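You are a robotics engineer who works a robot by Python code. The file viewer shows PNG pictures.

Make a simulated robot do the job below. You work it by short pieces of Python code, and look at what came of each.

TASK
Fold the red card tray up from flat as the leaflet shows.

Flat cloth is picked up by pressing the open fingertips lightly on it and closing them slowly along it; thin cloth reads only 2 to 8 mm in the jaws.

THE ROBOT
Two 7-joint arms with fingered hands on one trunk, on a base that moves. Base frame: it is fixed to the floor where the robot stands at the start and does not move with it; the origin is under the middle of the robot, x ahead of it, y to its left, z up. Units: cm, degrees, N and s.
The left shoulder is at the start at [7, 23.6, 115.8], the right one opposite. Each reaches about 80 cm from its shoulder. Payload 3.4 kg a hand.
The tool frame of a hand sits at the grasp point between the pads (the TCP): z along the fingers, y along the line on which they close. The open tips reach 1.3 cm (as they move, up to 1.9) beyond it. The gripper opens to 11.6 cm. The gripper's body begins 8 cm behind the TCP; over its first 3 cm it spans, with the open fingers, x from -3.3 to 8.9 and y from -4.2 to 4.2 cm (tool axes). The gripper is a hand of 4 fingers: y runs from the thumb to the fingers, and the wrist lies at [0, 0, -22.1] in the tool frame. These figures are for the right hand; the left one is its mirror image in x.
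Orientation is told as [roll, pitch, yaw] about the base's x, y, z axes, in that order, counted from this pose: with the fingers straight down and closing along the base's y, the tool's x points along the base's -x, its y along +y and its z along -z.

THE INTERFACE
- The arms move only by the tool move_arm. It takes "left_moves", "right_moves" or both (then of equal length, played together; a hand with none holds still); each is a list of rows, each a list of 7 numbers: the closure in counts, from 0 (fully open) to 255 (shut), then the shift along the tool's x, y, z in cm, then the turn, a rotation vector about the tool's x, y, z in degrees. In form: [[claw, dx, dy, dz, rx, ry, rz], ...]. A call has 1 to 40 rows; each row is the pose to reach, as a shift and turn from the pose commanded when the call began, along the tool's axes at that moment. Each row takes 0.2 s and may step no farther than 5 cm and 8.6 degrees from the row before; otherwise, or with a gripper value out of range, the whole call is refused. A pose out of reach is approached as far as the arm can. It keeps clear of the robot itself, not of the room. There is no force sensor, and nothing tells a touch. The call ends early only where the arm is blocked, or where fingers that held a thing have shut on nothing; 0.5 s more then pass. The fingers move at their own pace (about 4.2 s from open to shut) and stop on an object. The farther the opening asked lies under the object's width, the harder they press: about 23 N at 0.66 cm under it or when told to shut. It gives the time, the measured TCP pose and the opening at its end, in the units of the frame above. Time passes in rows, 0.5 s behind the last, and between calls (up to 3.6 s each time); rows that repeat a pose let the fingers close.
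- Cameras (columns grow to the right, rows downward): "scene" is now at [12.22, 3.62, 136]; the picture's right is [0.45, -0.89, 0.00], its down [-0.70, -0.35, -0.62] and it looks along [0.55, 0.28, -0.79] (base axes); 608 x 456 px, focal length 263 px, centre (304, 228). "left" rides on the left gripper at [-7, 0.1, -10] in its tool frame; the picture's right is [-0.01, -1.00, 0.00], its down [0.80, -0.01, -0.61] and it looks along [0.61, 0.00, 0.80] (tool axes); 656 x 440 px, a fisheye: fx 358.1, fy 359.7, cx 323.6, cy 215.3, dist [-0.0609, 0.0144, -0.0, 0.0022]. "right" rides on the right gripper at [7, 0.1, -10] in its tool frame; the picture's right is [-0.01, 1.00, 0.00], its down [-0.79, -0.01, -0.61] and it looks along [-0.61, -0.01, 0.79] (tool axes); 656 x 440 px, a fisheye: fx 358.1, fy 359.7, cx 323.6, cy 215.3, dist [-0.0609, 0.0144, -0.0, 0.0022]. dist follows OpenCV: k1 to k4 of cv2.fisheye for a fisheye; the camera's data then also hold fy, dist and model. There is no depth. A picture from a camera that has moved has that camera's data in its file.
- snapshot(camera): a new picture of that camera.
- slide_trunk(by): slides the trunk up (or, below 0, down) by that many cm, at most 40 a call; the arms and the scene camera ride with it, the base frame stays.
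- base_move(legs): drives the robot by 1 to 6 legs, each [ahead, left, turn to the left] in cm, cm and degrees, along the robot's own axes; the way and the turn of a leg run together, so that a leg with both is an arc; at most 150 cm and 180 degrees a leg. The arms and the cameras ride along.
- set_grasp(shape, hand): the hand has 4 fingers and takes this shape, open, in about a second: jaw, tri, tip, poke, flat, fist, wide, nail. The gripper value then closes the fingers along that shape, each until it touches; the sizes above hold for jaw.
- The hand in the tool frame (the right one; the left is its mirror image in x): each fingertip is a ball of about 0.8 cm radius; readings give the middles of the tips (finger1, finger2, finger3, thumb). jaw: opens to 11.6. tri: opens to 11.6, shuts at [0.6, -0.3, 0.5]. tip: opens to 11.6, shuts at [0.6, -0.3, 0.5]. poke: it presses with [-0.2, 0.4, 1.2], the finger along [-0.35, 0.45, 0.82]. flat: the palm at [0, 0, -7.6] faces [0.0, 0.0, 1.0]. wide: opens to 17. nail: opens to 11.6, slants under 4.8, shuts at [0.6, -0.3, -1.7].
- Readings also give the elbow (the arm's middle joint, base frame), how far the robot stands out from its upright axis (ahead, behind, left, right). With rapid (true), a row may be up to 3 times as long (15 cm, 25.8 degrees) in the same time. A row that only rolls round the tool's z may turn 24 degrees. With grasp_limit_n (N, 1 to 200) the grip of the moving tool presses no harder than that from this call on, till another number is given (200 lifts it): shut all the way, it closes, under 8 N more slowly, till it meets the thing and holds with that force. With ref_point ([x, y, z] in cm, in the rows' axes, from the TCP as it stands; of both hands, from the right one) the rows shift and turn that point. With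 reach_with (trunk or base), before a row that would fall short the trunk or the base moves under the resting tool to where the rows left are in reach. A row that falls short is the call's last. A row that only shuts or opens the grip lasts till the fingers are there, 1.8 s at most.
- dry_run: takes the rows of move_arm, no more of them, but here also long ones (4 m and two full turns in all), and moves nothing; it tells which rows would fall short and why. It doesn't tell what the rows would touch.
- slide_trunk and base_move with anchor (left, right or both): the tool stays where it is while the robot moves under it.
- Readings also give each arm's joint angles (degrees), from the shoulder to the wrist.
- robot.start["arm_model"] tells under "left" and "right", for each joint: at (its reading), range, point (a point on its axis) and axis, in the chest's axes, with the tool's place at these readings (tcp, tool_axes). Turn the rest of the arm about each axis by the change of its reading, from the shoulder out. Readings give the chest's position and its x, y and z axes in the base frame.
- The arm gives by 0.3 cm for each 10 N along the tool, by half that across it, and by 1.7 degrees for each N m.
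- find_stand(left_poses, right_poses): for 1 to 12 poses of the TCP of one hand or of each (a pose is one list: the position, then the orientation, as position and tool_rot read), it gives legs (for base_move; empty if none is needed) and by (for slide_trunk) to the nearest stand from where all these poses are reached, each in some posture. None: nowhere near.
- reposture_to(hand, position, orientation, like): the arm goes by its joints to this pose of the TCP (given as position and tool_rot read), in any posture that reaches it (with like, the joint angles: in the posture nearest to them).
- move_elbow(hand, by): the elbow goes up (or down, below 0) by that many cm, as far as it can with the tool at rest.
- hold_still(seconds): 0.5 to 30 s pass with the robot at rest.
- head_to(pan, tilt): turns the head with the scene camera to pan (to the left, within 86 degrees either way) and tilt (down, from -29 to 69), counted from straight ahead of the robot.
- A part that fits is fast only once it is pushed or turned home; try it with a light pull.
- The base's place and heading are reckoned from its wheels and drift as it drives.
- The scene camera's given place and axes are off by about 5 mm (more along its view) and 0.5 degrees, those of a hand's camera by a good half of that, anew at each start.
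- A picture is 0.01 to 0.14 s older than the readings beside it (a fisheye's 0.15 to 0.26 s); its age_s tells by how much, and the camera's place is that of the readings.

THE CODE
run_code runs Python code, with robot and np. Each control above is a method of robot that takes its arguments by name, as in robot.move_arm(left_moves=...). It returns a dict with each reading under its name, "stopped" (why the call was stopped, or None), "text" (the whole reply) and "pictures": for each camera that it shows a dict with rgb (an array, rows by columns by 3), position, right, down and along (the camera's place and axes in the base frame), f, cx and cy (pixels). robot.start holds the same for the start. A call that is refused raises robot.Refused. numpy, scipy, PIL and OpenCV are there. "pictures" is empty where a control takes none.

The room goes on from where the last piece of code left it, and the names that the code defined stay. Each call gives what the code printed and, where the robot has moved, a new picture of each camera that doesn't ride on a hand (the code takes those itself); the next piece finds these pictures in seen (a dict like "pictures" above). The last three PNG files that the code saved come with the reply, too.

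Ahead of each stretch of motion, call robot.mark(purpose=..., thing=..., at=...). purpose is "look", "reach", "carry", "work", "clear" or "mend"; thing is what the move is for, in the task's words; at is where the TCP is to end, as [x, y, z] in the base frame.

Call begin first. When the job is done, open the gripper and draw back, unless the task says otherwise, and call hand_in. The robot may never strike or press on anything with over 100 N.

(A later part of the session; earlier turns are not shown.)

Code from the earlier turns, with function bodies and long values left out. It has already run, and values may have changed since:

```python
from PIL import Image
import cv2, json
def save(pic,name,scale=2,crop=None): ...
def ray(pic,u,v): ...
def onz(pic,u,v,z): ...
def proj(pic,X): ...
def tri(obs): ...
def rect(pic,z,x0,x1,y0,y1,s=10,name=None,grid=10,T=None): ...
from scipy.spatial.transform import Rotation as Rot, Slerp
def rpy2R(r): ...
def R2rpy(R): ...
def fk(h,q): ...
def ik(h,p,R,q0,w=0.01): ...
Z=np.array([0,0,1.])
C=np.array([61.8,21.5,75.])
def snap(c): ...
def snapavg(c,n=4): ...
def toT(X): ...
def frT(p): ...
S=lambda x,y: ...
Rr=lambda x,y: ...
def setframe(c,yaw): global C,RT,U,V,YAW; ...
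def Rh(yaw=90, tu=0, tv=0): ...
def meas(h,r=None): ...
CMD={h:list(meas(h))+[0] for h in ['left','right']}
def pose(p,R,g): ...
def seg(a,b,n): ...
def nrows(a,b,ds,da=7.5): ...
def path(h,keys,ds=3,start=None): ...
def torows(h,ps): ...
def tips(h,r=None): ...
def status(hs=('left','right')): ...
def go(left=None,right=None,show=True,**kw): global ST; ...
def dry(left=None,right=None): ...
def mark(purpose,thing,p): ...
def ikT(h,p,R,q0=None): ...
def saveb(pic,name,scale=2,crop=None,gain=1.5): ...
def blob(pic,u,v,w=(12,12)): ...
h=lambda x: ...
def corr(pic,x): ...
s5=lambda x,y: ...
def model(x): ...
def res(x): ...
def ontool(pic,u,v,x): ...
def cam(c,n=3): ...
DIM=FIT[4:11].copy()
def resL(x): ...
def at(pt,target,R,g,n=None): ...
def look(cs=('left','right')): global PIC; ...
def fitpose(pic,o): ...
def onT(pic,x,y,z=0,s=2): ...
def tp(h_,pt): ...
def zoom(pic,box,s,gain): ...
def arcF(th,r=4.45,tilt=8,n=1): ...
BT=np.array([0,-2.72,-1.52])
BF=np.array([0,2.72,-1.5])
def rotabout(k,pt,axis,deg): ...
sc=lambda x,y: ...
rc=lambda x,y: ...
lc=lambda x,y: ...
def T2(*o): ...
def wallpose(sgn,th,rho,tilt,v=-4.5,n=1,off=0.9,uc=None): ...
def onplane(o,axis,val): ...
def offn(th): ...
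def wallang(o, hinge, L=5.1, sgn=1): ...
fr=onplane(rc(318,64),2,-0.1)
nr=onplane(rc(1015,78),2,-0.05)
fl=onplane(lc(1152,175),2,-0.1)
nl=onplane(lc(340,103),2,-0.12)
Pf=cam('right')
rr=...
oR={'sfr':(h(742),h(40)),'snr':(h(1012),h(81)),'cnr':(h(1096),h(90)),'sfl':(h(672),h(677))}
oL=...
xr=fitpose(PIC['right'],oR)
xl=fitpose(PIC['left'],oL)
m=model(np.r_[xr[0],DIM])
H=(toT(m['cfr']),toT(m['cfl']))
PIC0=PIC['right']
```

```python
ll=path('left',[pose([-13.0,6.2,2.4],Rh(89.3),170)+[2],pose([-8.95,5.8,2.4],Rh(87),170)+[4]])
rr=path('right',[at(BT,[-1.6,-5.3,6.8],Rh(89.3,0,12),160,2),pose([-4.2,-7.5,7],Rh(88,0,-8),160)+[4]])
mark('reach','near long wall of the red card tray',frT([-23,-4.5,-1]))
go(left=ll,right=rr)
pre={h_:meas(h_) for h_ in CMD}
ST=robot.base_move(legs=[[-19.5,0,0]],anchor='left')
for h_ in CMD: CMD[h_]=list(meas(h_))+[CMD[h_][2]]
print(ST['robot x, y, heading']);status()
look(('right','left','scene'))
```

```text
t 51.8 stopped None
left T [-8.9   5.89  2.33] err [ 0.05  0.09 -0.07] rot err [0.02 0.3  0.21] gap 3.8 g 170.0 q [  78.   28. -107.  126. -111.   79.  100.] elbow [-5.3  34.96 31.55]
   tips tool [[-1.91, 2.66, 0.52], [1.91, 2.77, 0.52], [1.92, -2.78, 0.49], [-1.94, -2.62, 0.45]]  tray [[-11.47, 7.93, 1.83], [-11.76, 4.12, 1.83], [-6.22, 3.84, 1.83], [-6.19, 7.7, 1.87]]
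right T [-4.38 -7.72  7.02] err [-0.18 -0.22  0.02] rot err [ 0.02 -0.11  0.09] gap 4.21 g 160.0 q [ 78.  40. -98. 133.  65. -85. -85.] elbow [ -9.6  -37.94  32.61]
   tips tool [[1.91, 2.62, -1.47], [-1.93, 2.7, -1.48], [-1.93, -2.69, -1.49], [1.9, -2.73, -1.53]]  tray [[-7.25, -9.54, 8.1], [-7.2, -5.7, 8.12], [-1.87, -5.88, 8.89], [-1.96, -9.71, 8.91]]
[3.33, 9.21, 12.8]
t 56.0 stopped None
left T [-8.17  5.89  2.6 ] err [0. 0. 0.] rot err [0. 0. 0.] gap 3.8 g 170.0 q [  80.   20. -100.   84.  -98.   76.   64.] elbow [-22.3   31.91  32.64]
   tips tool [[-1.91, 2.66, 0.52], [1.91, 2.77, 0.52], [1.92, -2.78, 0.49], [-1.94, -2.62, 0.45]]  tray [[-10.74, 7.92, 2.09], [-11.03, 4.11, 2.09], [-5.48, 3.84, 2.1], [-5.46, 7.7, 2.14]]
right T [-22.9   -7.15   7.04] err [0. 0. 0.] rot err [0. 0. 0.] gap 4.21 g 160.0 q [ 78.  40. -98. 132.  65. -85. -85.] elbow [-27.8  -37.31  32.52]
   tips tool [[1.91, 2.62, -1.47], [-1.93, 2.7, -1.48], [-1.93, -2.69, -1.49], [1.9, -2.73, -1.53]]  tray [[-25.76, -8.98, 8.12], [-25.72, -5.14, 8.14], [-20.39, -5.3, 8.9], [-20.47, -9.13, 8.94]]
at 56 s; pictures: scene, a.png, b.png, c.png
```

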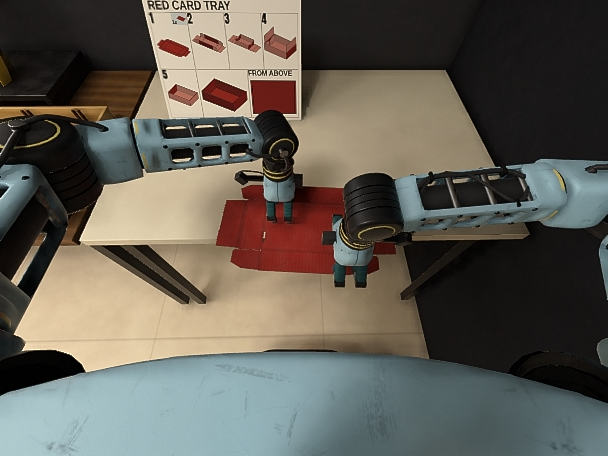

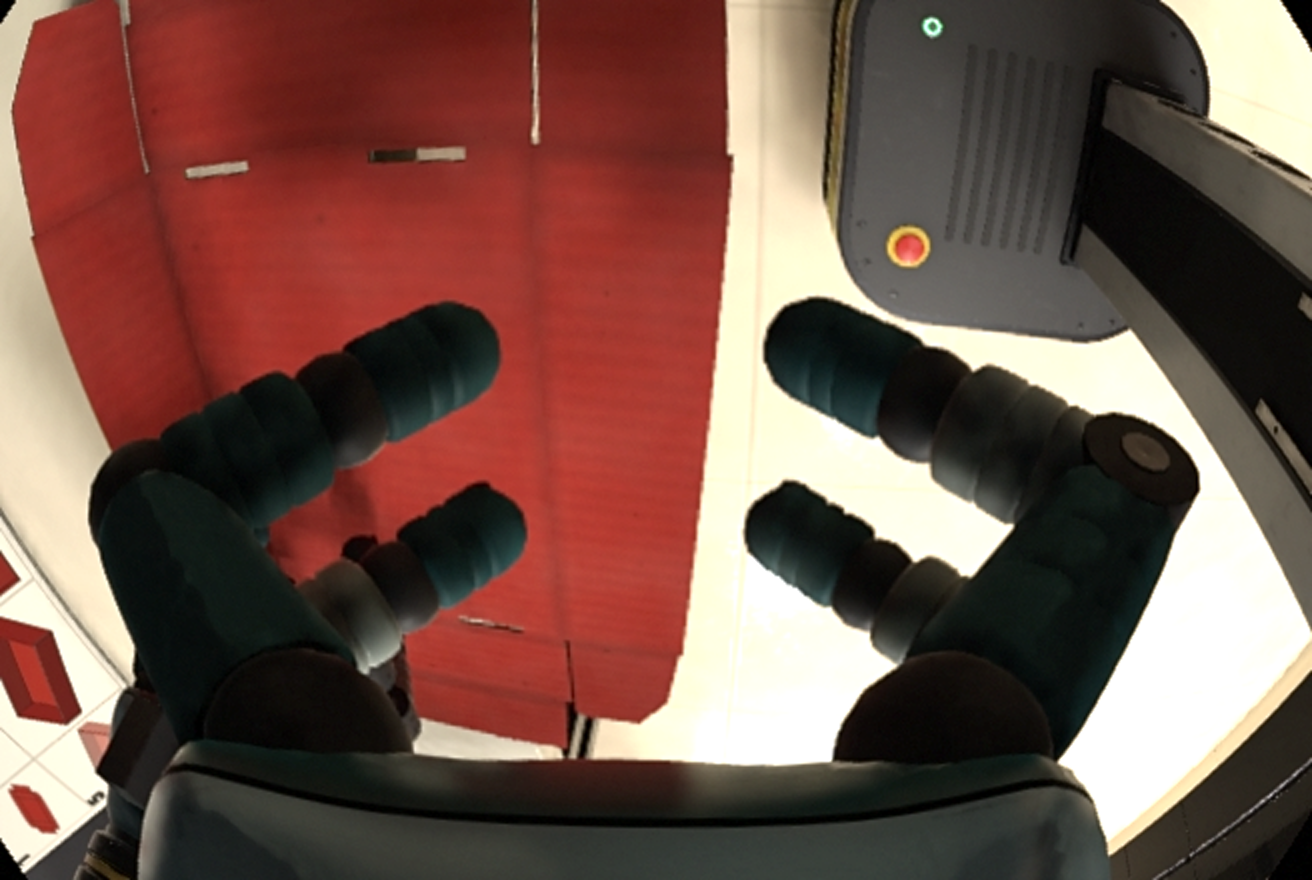

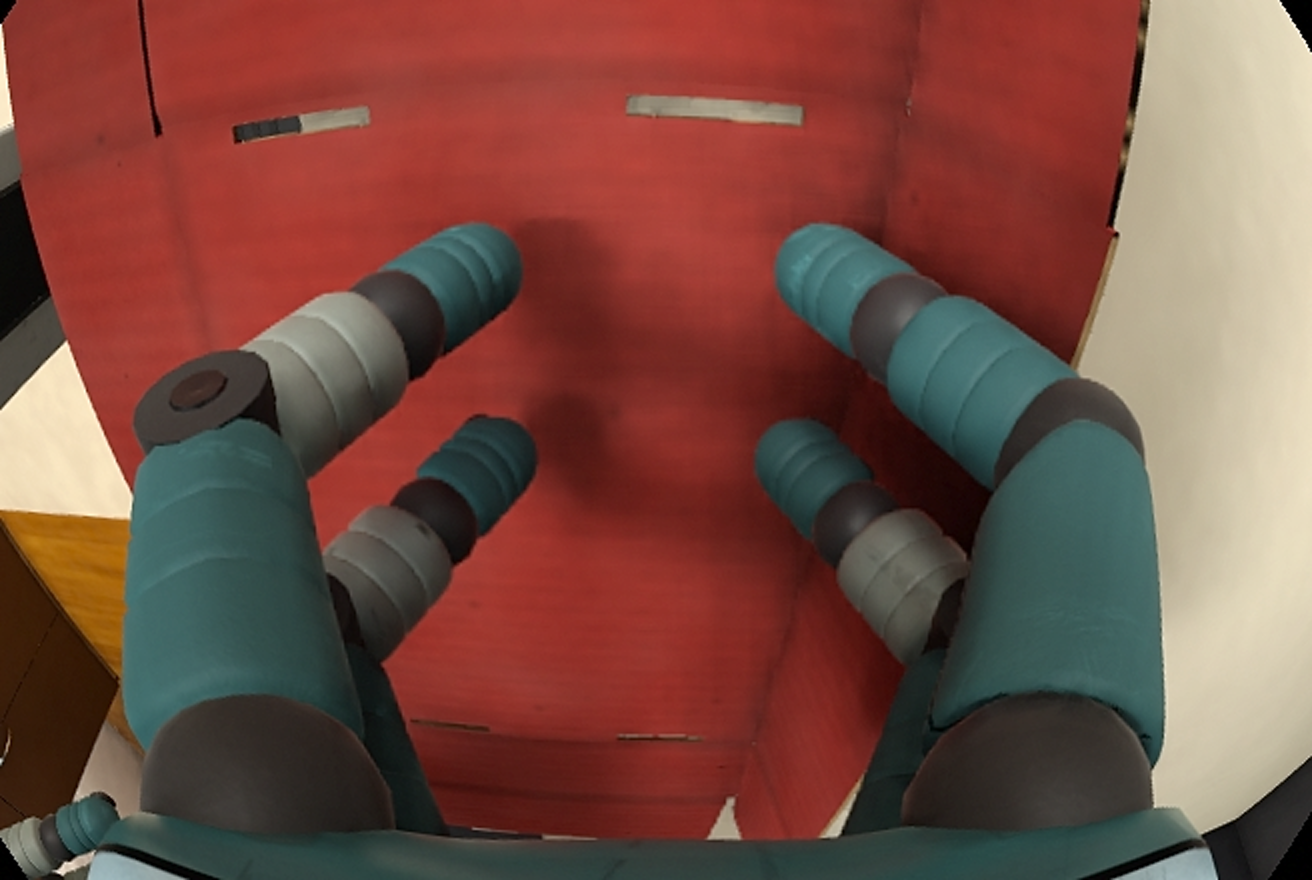

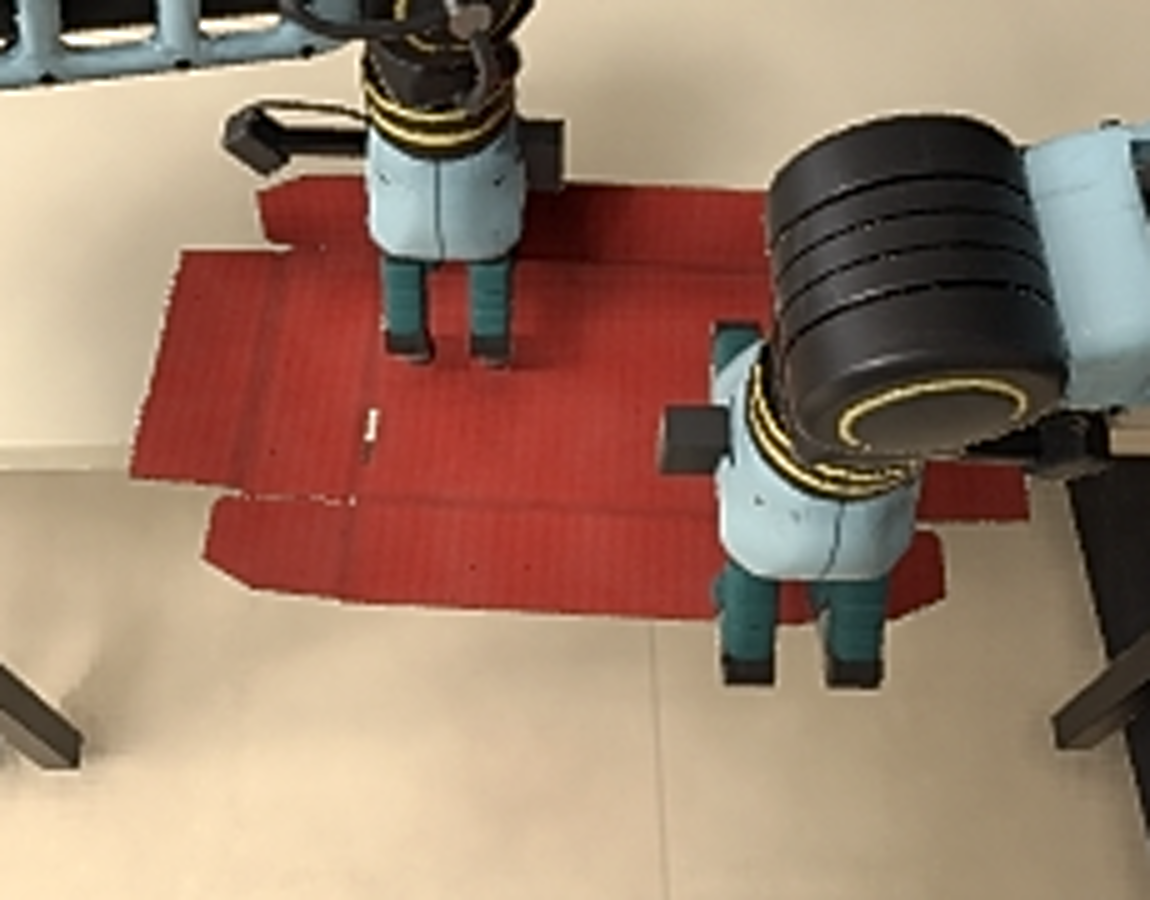

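```python
oR={'sfr':(h(217),h(170)),'snr':(h(417),h(155)),'cnr':(h(535),h(141)),'cfr':(h(147),h(170)),'wnr':(h(733),h(155)),'wnl':(h(683),h(654)),'cnl':(h(568),h(643)),'snl':(h(491),h(625))}
oL={'snl':(h(301),h(125)),'sfl':(h(715),h(110)),'cnl':(h(158),h(130)),'cfl':(h(908),h(108)),'snr':(h(450),h(724)),'sfr':(h(660),h(737))}
xr=fitpose(PIC['right'],oR);xl=fitpose(PIC['left'],oL);print(xr,xl)
m=model(np.r_[xl[0],DIM]);H=(toT(m['cfr']),toT(m['cfl']))
print(wallang(lc(1110,250),H),wallang(lc(842,810),H),onplane(lc(1114,236),1,9.9))
print('edge',onplane(rc(416,155),2,-0.25),onplane(lc(300,125),2,-0.25))
```

```text
(array([-11.42,   0.13,   0.16,  -3.98]), array([-0.7, -0.1, -0.2, -0.2, -0.1, -0.2,  0.7, -0.3, -0.2,  0.6,  0.1,
        1.5,  0.1, -0.9,  0.8, -0.6])) (array([-11.3 ,   0.13,  -0.04,  -4.09]), array([-1.7, -0.6,  0.7, -0.8,  0.7,  0.9,  0.1,  1.2, -0.2, -0.5,  0.4,
       -1.1]))
[ 3.   76.25] [ 6.  74.5] [-2.5   9.9   5.17]
edge [-15.67  -9.55  -0.25] [-14.37  10.38  -0.25]
at 56 s; pictures: none, as the robot has not moved
```

```python
C0,YAW0=C.copy(),YAW
EDGE=[frT([-14.72,-36,-0.28]),frT([-14.1,40,-0.28])]
setframe(frT([-11.35,0.13,0]),YAW-4.05)
def wallpose(sgn,th,rho,tilt,v=-4.2,n=1,uc=0):
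    t=np.radians(th);off=offn(th)
    return at(BT if sgn>0 else BF,[uc+sgn*(7.16+rho*np.cos(t)+off*np.sin(t)),v,-0.15+rho*np.sin(t)-off*np.cos(t)],Rh(90,0,sgn*tilt),160,n)
ll=path('left',[pose([2.0,5.6,1.8],Rh(90),170)+[3],pose([2.0,5.6,0.7],Rh(90),170)+[3]])
R_=Rh(90,0,-33)
r1=path('right',[at(BF,[-14.0,-4.4,1.0],R_,160,5),at(BF,[-13.3,-4.2,-1.5],R_,160,2),at(BF,[-10.9,-4.2,-1.75],R_,160,2)])
ths=[0,12,25,38,52,66,80,94,107,119,129,136,139]
r2=path('right',[wallpose(-1,t,3.6,33-16*np.clip((t-20)/90,0,1),uc=0.25*np.clip((t-60)/60,0,1)) for t in ths],start=r1[-1])
dry(left=ll,right=r1+r2)
mark('reach','near long wall of the red card tray',r1[-1][0])
go(left=ll,right=r1)
look(('right',))
```

```text
every row is in reach
left fingertips at the last pose, as now bent (base frame): [[45.3, 25.2, 78.3], [46.0, 21.4, 78.3], [51.4, 22.4, 78.3], [50.6, 26.1, 78.3]]
right fingertips at the last pose, as now bent (base frame): [[43.5, 11.0, 81.3], [42.9, 14.8, 81.3], [48.0, 15.6, 82.9], [48.6, 11.9, 82.9]]
t 59.2 stopped None
left T [2.11 5.71 1.31] err [0.11 0.11 0.61] rot err [-0.1  -0.    0.26] gap 3.83 g 170.0 q [  79.   19. -101.   84.  -99.   75.   64.] elbow [-13.36  30.42  31.94]
   tips tool [[-1.91, 2.66, 0.52], [1.91, 2.77, 0.52], [1.92, -2.78, 0.49], [-1.87, -2.78, 0.48]]  tray [[-0.55, 7.61, 0.79], [-0.65, 3.79, 0.8], [4.9, 3.8, 0.83], [4.89, 7.59, 0.83]]
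right T [-7.81 -4.08 -1.42] err [-0.    0.12  0.11] rot err [ 0.2  -0.2  -0.24] gap 4.21 g 160.0 q [  69.   25. -115.  122.   24.  -87.  -65.] elbow [-12.28 -32.03  27.26]
   tips tool [[1.91, 2.62, -1.47], [-1.93, 2.7, -1.48], [-1.93, -2.69, -1.49], [1.9, -2.73, -1.53]]  tray [[-10.81, -5.98, -1.63], [-10.87, -2.14, -1.65], [-6.36, -2.17, 1.31], [-6.37, -6.0, 1.35]]
at 59 s; pictures: scene, a.png
```

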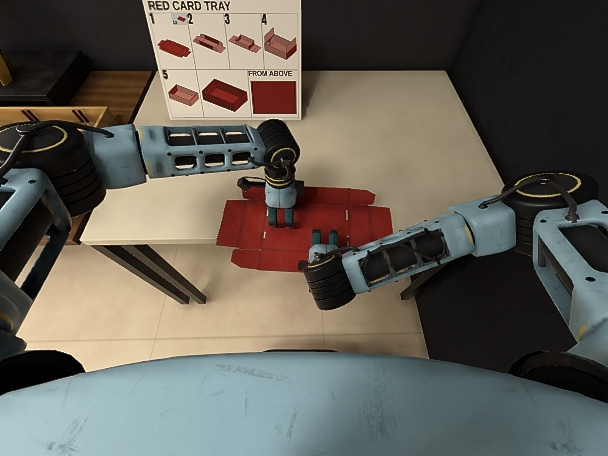

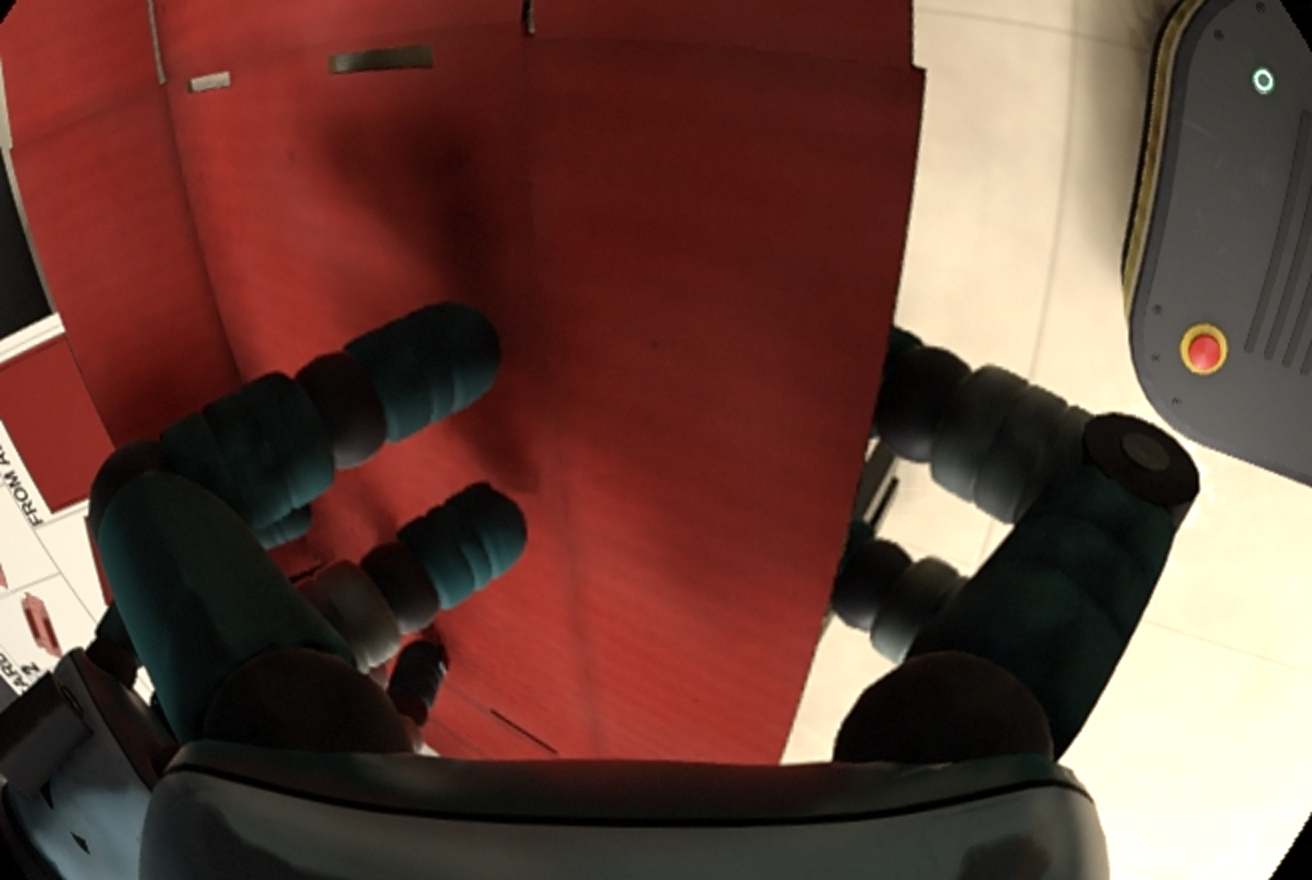

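```python
r2=path('right',[wallpose(-1,t,3.6,33-16*np.clip((t-20)/90,0,1),uc=0.15*np.clip((t-60)/60,0,1)) for t in ths])
mark('work','near long wall of the red card tray',r2[-1][0])
go(right=r2)
look(('right','left'))
```

```text
t 62.2 stopped None
right T [-1.9  -4.12  2.47] err [0.01 0.08 0.14] rot err [0.2  0.1  0.06] gap 4.18 g 160.0 q [  76.   29. -101.  112.   54.  -78.  -88.] elbow [-11.77 -33.89  30.64]
   tips tool [[1.91, 2.62, -1.47], [-1.93, 2.7, -1.48], [-1.93, -2.69, -1.49], [1.9, -2.73, -1.53]]  tray [[-4.83, -6.04, 3.11], [-4.91, -2.2, 3.11], [0.24, -2.2, 4.69], [0.27, -6.03, 4.72]]
at 62 s; pictures: scene, a.png, b.png
```

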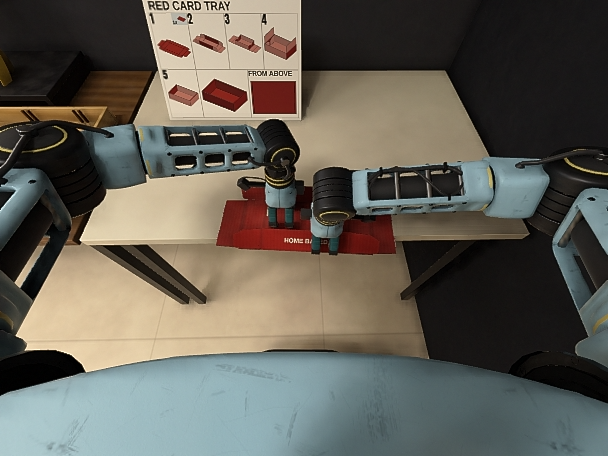

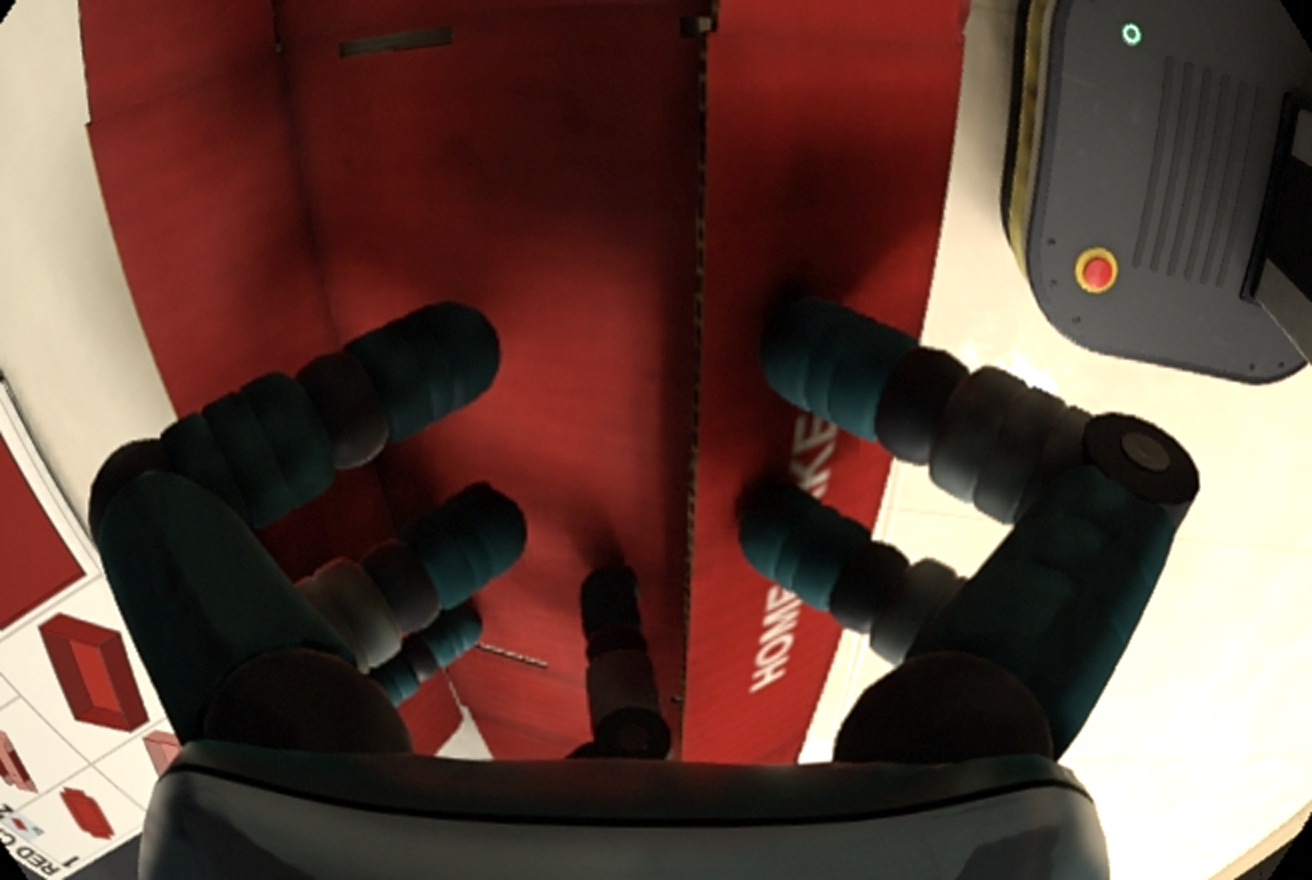

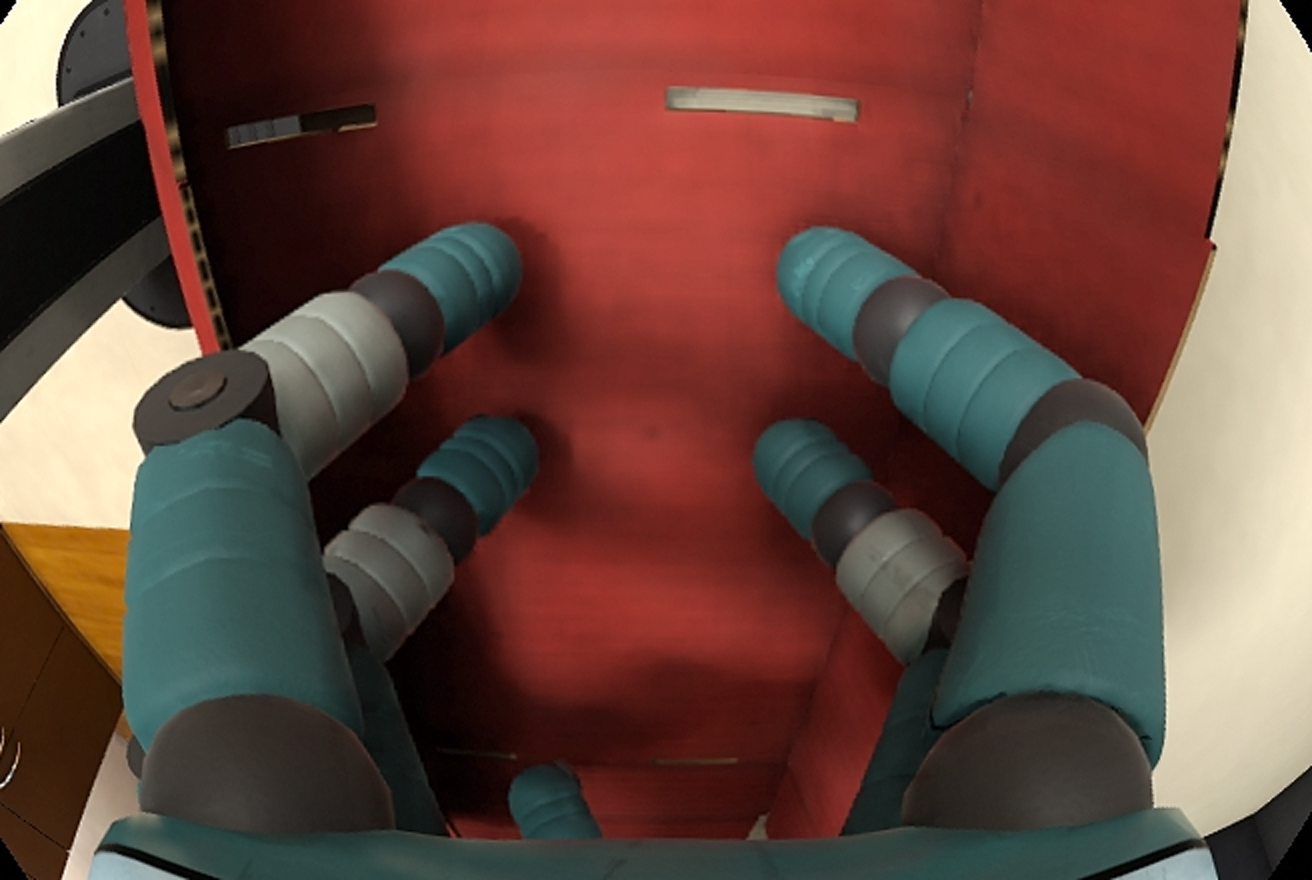

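```python
oL={'snl':(h(301),h(127)),'sfl':(h(763),h(103)),'cfl':(h(970),h(100)),'snr':(h(476),h(753)),'sfr':(h(694),h(761))}
xl=fitpose(PIC['left'],oL);print(xl)
m=model(np.r_[xl[0],DIM]);H=(toT(m['cnr']),toT(m['cnl']));HF=(toT(m['cfr']),toT(m['cfl']))
a_=onplane(rc(965,40),2,-0.1);b_=onplane(rc(801,758),2,-0.1);print(a_,b_,H)
print(wallang(rc(700,200),(a_+[.08,0,0],b_+[.08,0,0]),sgn=-1),wallang(lc(200,260),H,sgn=-1),'far',wallang(lc(1205,270),HF),wallang(rc(105,200),HF))
```

```text
(array([ 0.2 ,  0.06, -0.07,  0.44]), array([-2. , -0.4,  1.1, -0.7, -0.5,  2. ,  0.1, -0.9,  1.2, -1.6]))
[ -6.85 -10.49  -0.1 ] [-7.03 12.54 -0.1 ] (array([ -6.88, -10.42,  -0.14]), array([-7.04, 10.44, -0.14]))
[134.5] [133.75] far [19.25 76.25] [45.25 77.75]
at 62 s; pictures: none, as the robot has not moved
```

```python
rr=path('right',[wallpose(-1,t,3.5,17,uc=0.15) for t in (143,146,146)])
mark('work','near long wall of the red card tray',rr[-1][0])
go(right=rr)
rr=path('right',[wallpose(-1,t,r_,tl,v=v_,uc=0.15) for t,r_,tl,v_ in [(134,3.6,17,-4.2),(118,3.7,17,-4.2),(100,3.9,18,-4.2),(82,4.1,20,-4.2),(68,4.4,22,-5.0),(64,4.5,24,-7.5),(64,4.5,24,-10.5),(64,4.5,24,-13.5),(64,4.5,24,-16.0)]])
mark('reach','near right ear of the red card tray',rr[-1][0])
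go(right=rr)
look(('right','left','scene'))
```

```text
t 62.9 stopped None
right T [-1.67 -4.15  2.16] err [-0.01  0.05  0.12] rot err [0.2  0.2  0.06] gap 4.19 g 160.0 q [  75.   29. -101.  111.   54.  -78.  -88.] elbow [-11.58 -33.37  30.58]
   tips tool [[1.91, 2.62, -1.47], [-1.93, 2.7, -1.48], [-1.93, -2.69, -1.49], [1.9, -2.73, -1.53]]  tray [[-4.6, -6.07, 2.81], [-4.68, -2.23, 2.81], [0.47, -2.23, 4.37], [0.5, -6.06, 4.41]]
t 65.3 stopped None
right T [ -7.02 -15.86   3.15] err [-0.32  0.14 -0.08] rot err [0.1  0.   0.06] gap 4.2 g 160.0 q [  79.   57. -112.  138.   36.  -75.  -84.] elbow [-18.91 -44.44  33.07]
   tips tool [[1.91, 2.62, -1.47], [-1.93, 2.7, -1.48], [-1.93, -2.69, -1.49], [1.9, -2.73, -1.53]]  tray [[-10.01, -17.78, 3.43], [-10.09, -13.94, 3.41], [-5.17, -13.94, 5.61], [-5.14, -17.77, 5.66]]
at 65 s; pictures: scene, a.png, b.png, c.png
```

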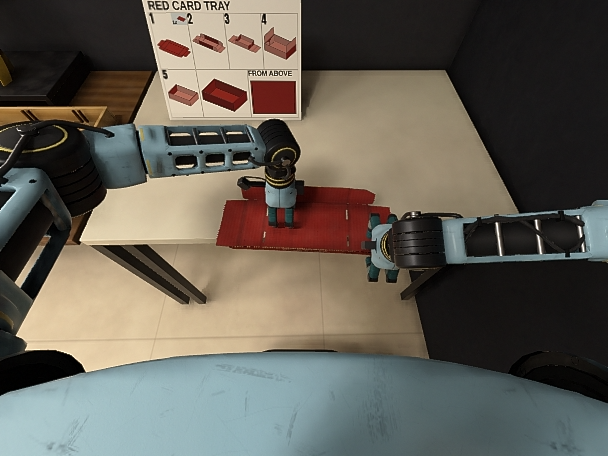

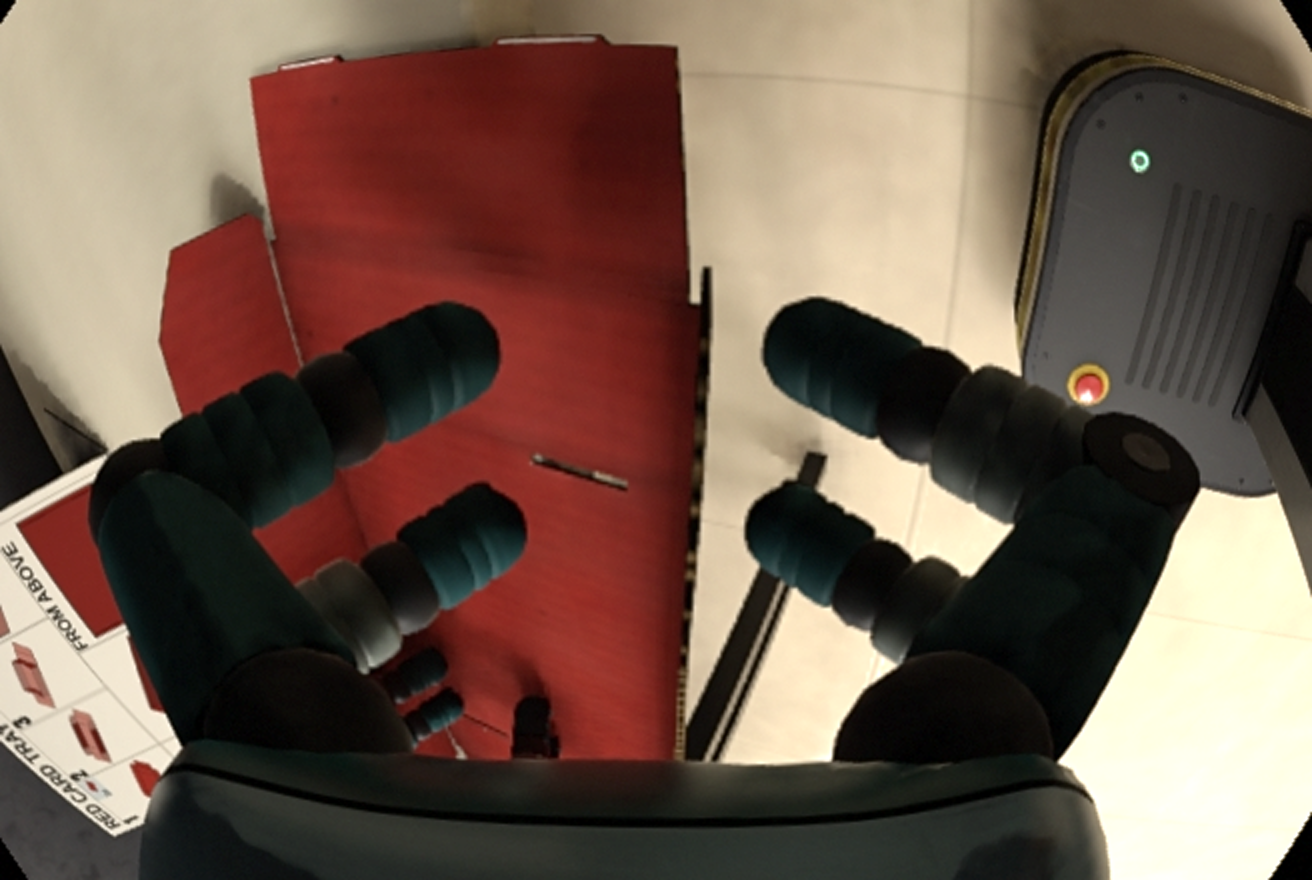

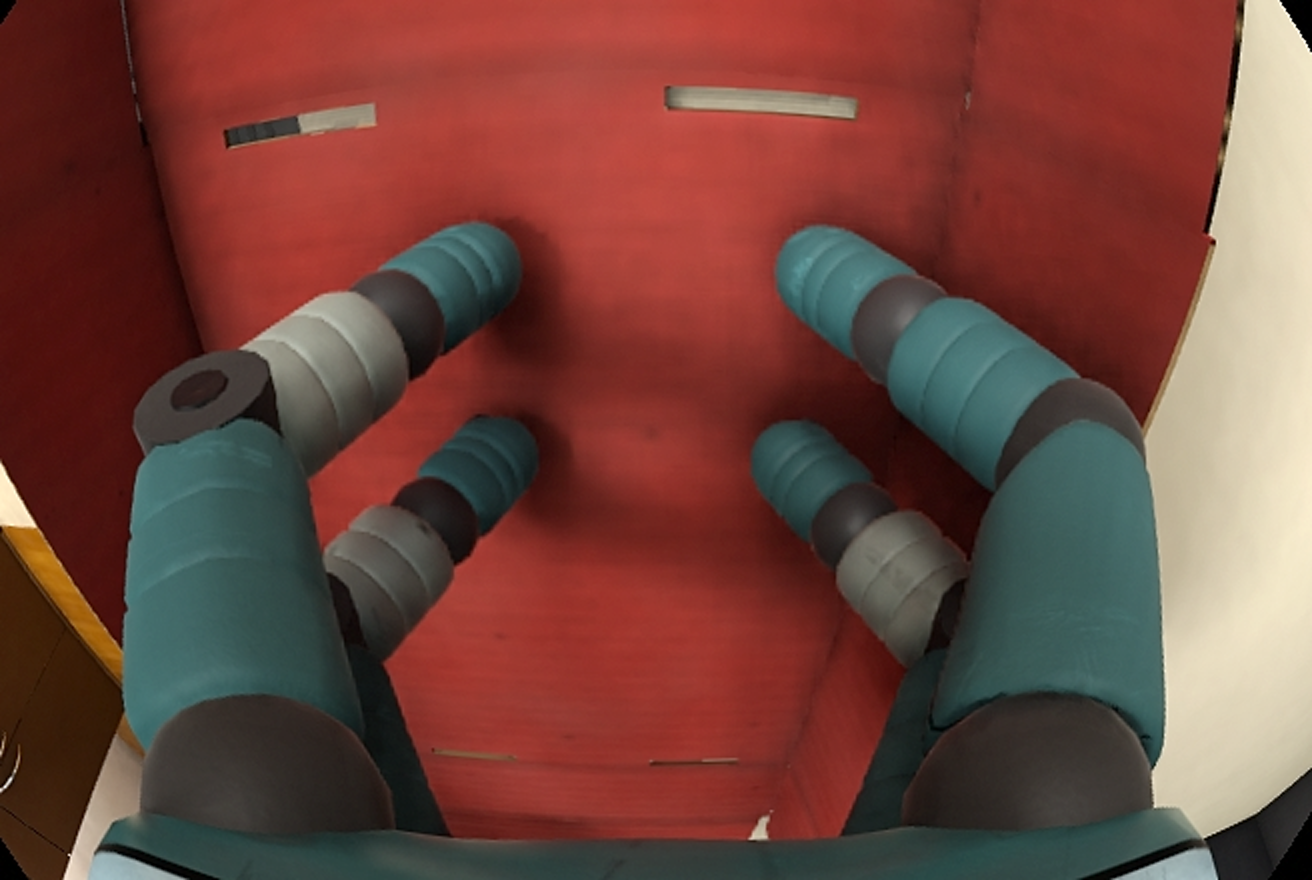

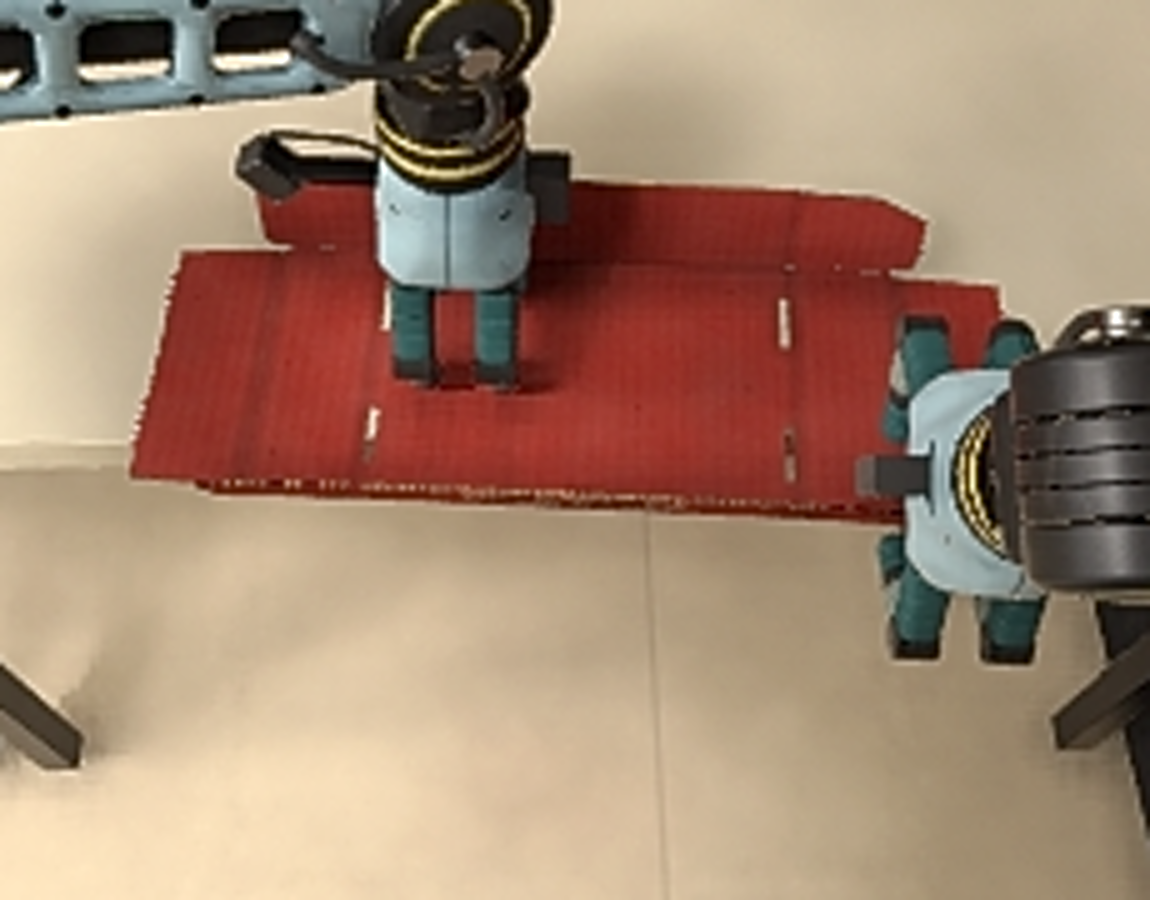

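```python
TS=dict(cu=0.15,cv=0.05,cz=-0.1,yaw=0.3,wf=76.5,wn=76.5,efr=0,enr=0,efl=0,enl=0,r=(0,0,0),l=(0,0,0))
def cardT(S,p):
    return np.array([S['cu'],S['cv'],S['cz']])+np.asarray(p,float)@Rot.from_euler('z',S['yaw'],degrees=True).as_matrix().T
def earaxes(i,j,w,e):
    w=np.radians(w);e=np.radians(e)
    up=np.array([i*np.cos(w),0,np.sin(w)]);inn=np.array([-i*np.sin(w),0,np.cos(w)]);al=np.array([0,j,0.])
    return np.array([i*7.16,j*10.3,0]),al*np.cos(e)+inn*np.sin(e),up,al*np.sin(e)-inn*np.cos(e)
def panels(S):
    Pn={'floor':[(7.16,10.6,0),(7.16,-10.6,0),(-7.16,-10.6,0),(-7.16,10.6,0)]}
    for i,a in ((1,'f'),(-1,'n')):
        o,_,up,_=earaxes(i,1,S['w'+a],0);o2=o*[1,-1,1];Pn['w'+a]=[o,o2,o2+5.05*up,o+5.05*up]
        for j,b in ((1,'l'),(-1,'r')):
            o,d,up,_=earaxes(i,j,S['w'+a],S['e'+a+b])
            Pn['e'+a+b]=[o+x*d+y*up for x,y in [(0,.15),(6.3,.15),(6.6,.5),(6.6,3.25),(4.1,4.6),(0,4.85)]]
            Pn['s'+a+b]=[(i*x,j*y,0) for x,y in [(2.3,9.9),(5.25,9.9),(5.25,10.25),(2.3,10.25)]]
    for j,b in ((1,'l'),(-1,'r')):
        p=np.array([10.6,0]);t=0
        for nm,ang,L,w0,w1 in zip('ori',S[b],(5.05,.5,5.0),(7.08,6.72,6.72),(7.08,6.72,6.51)):
            t+=np.radians(ang);q=p+L*np.array([np.cos(t),np.sin(t)])
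            Pn[nm+b]=[(w0,j*p[0],p[1]),(w1,j*q[0],q[1]),(-w1,j*q[0],q[1]),(-w0,j*p[0],p[1])];p=q
    return {k:cardT(S,np.array(v,float)) for k,v in Pn.items()}
def overlay(c,name,S=None,extra=None):
    pic=PIC[c];S=S or TS
    s,crop,g={'scene':(5,(190,150,420,330),1.2),'left':(2,(0,0,656,440),1.3),'right':(2,(0,0,656,440),1.8)}[c]
    im=(255*np.clip(pic['rgb'][crop[1]:crop[3],crop[0]:crop[2]]/255*g,0,1)**0.85).astype(np.uint8)
    im=cv2.resize(im,None,fx=s,fy=s,interpolation=cv2.INTER_CUBIC)
    for k,v in panels(S).items():
        pts=np.vstack([np.linspace(v[i],v[(i+1)%len(v)],12) for i in range(len(v))])
        uv=(proj(pic,frT(pts))-crop[:2]+0.5)*s-0.5
        cv2.polylines(im,[np.round(uv*16).astype(np.int32)],True,{'e':(255,255,0),'w':(0,255,255),'f':(0,255,0),'s':(0,255,0)}.get(k[0],(120,160,255)),1,cv2.LINE_AA,4)
    Image.fromarray(im).save(name)
overlay('right','a.png');overlay('scene','b.png');overlay('left','c.png')
```

```text
at 65 s; pictures: a.png, b.png, c.png
```

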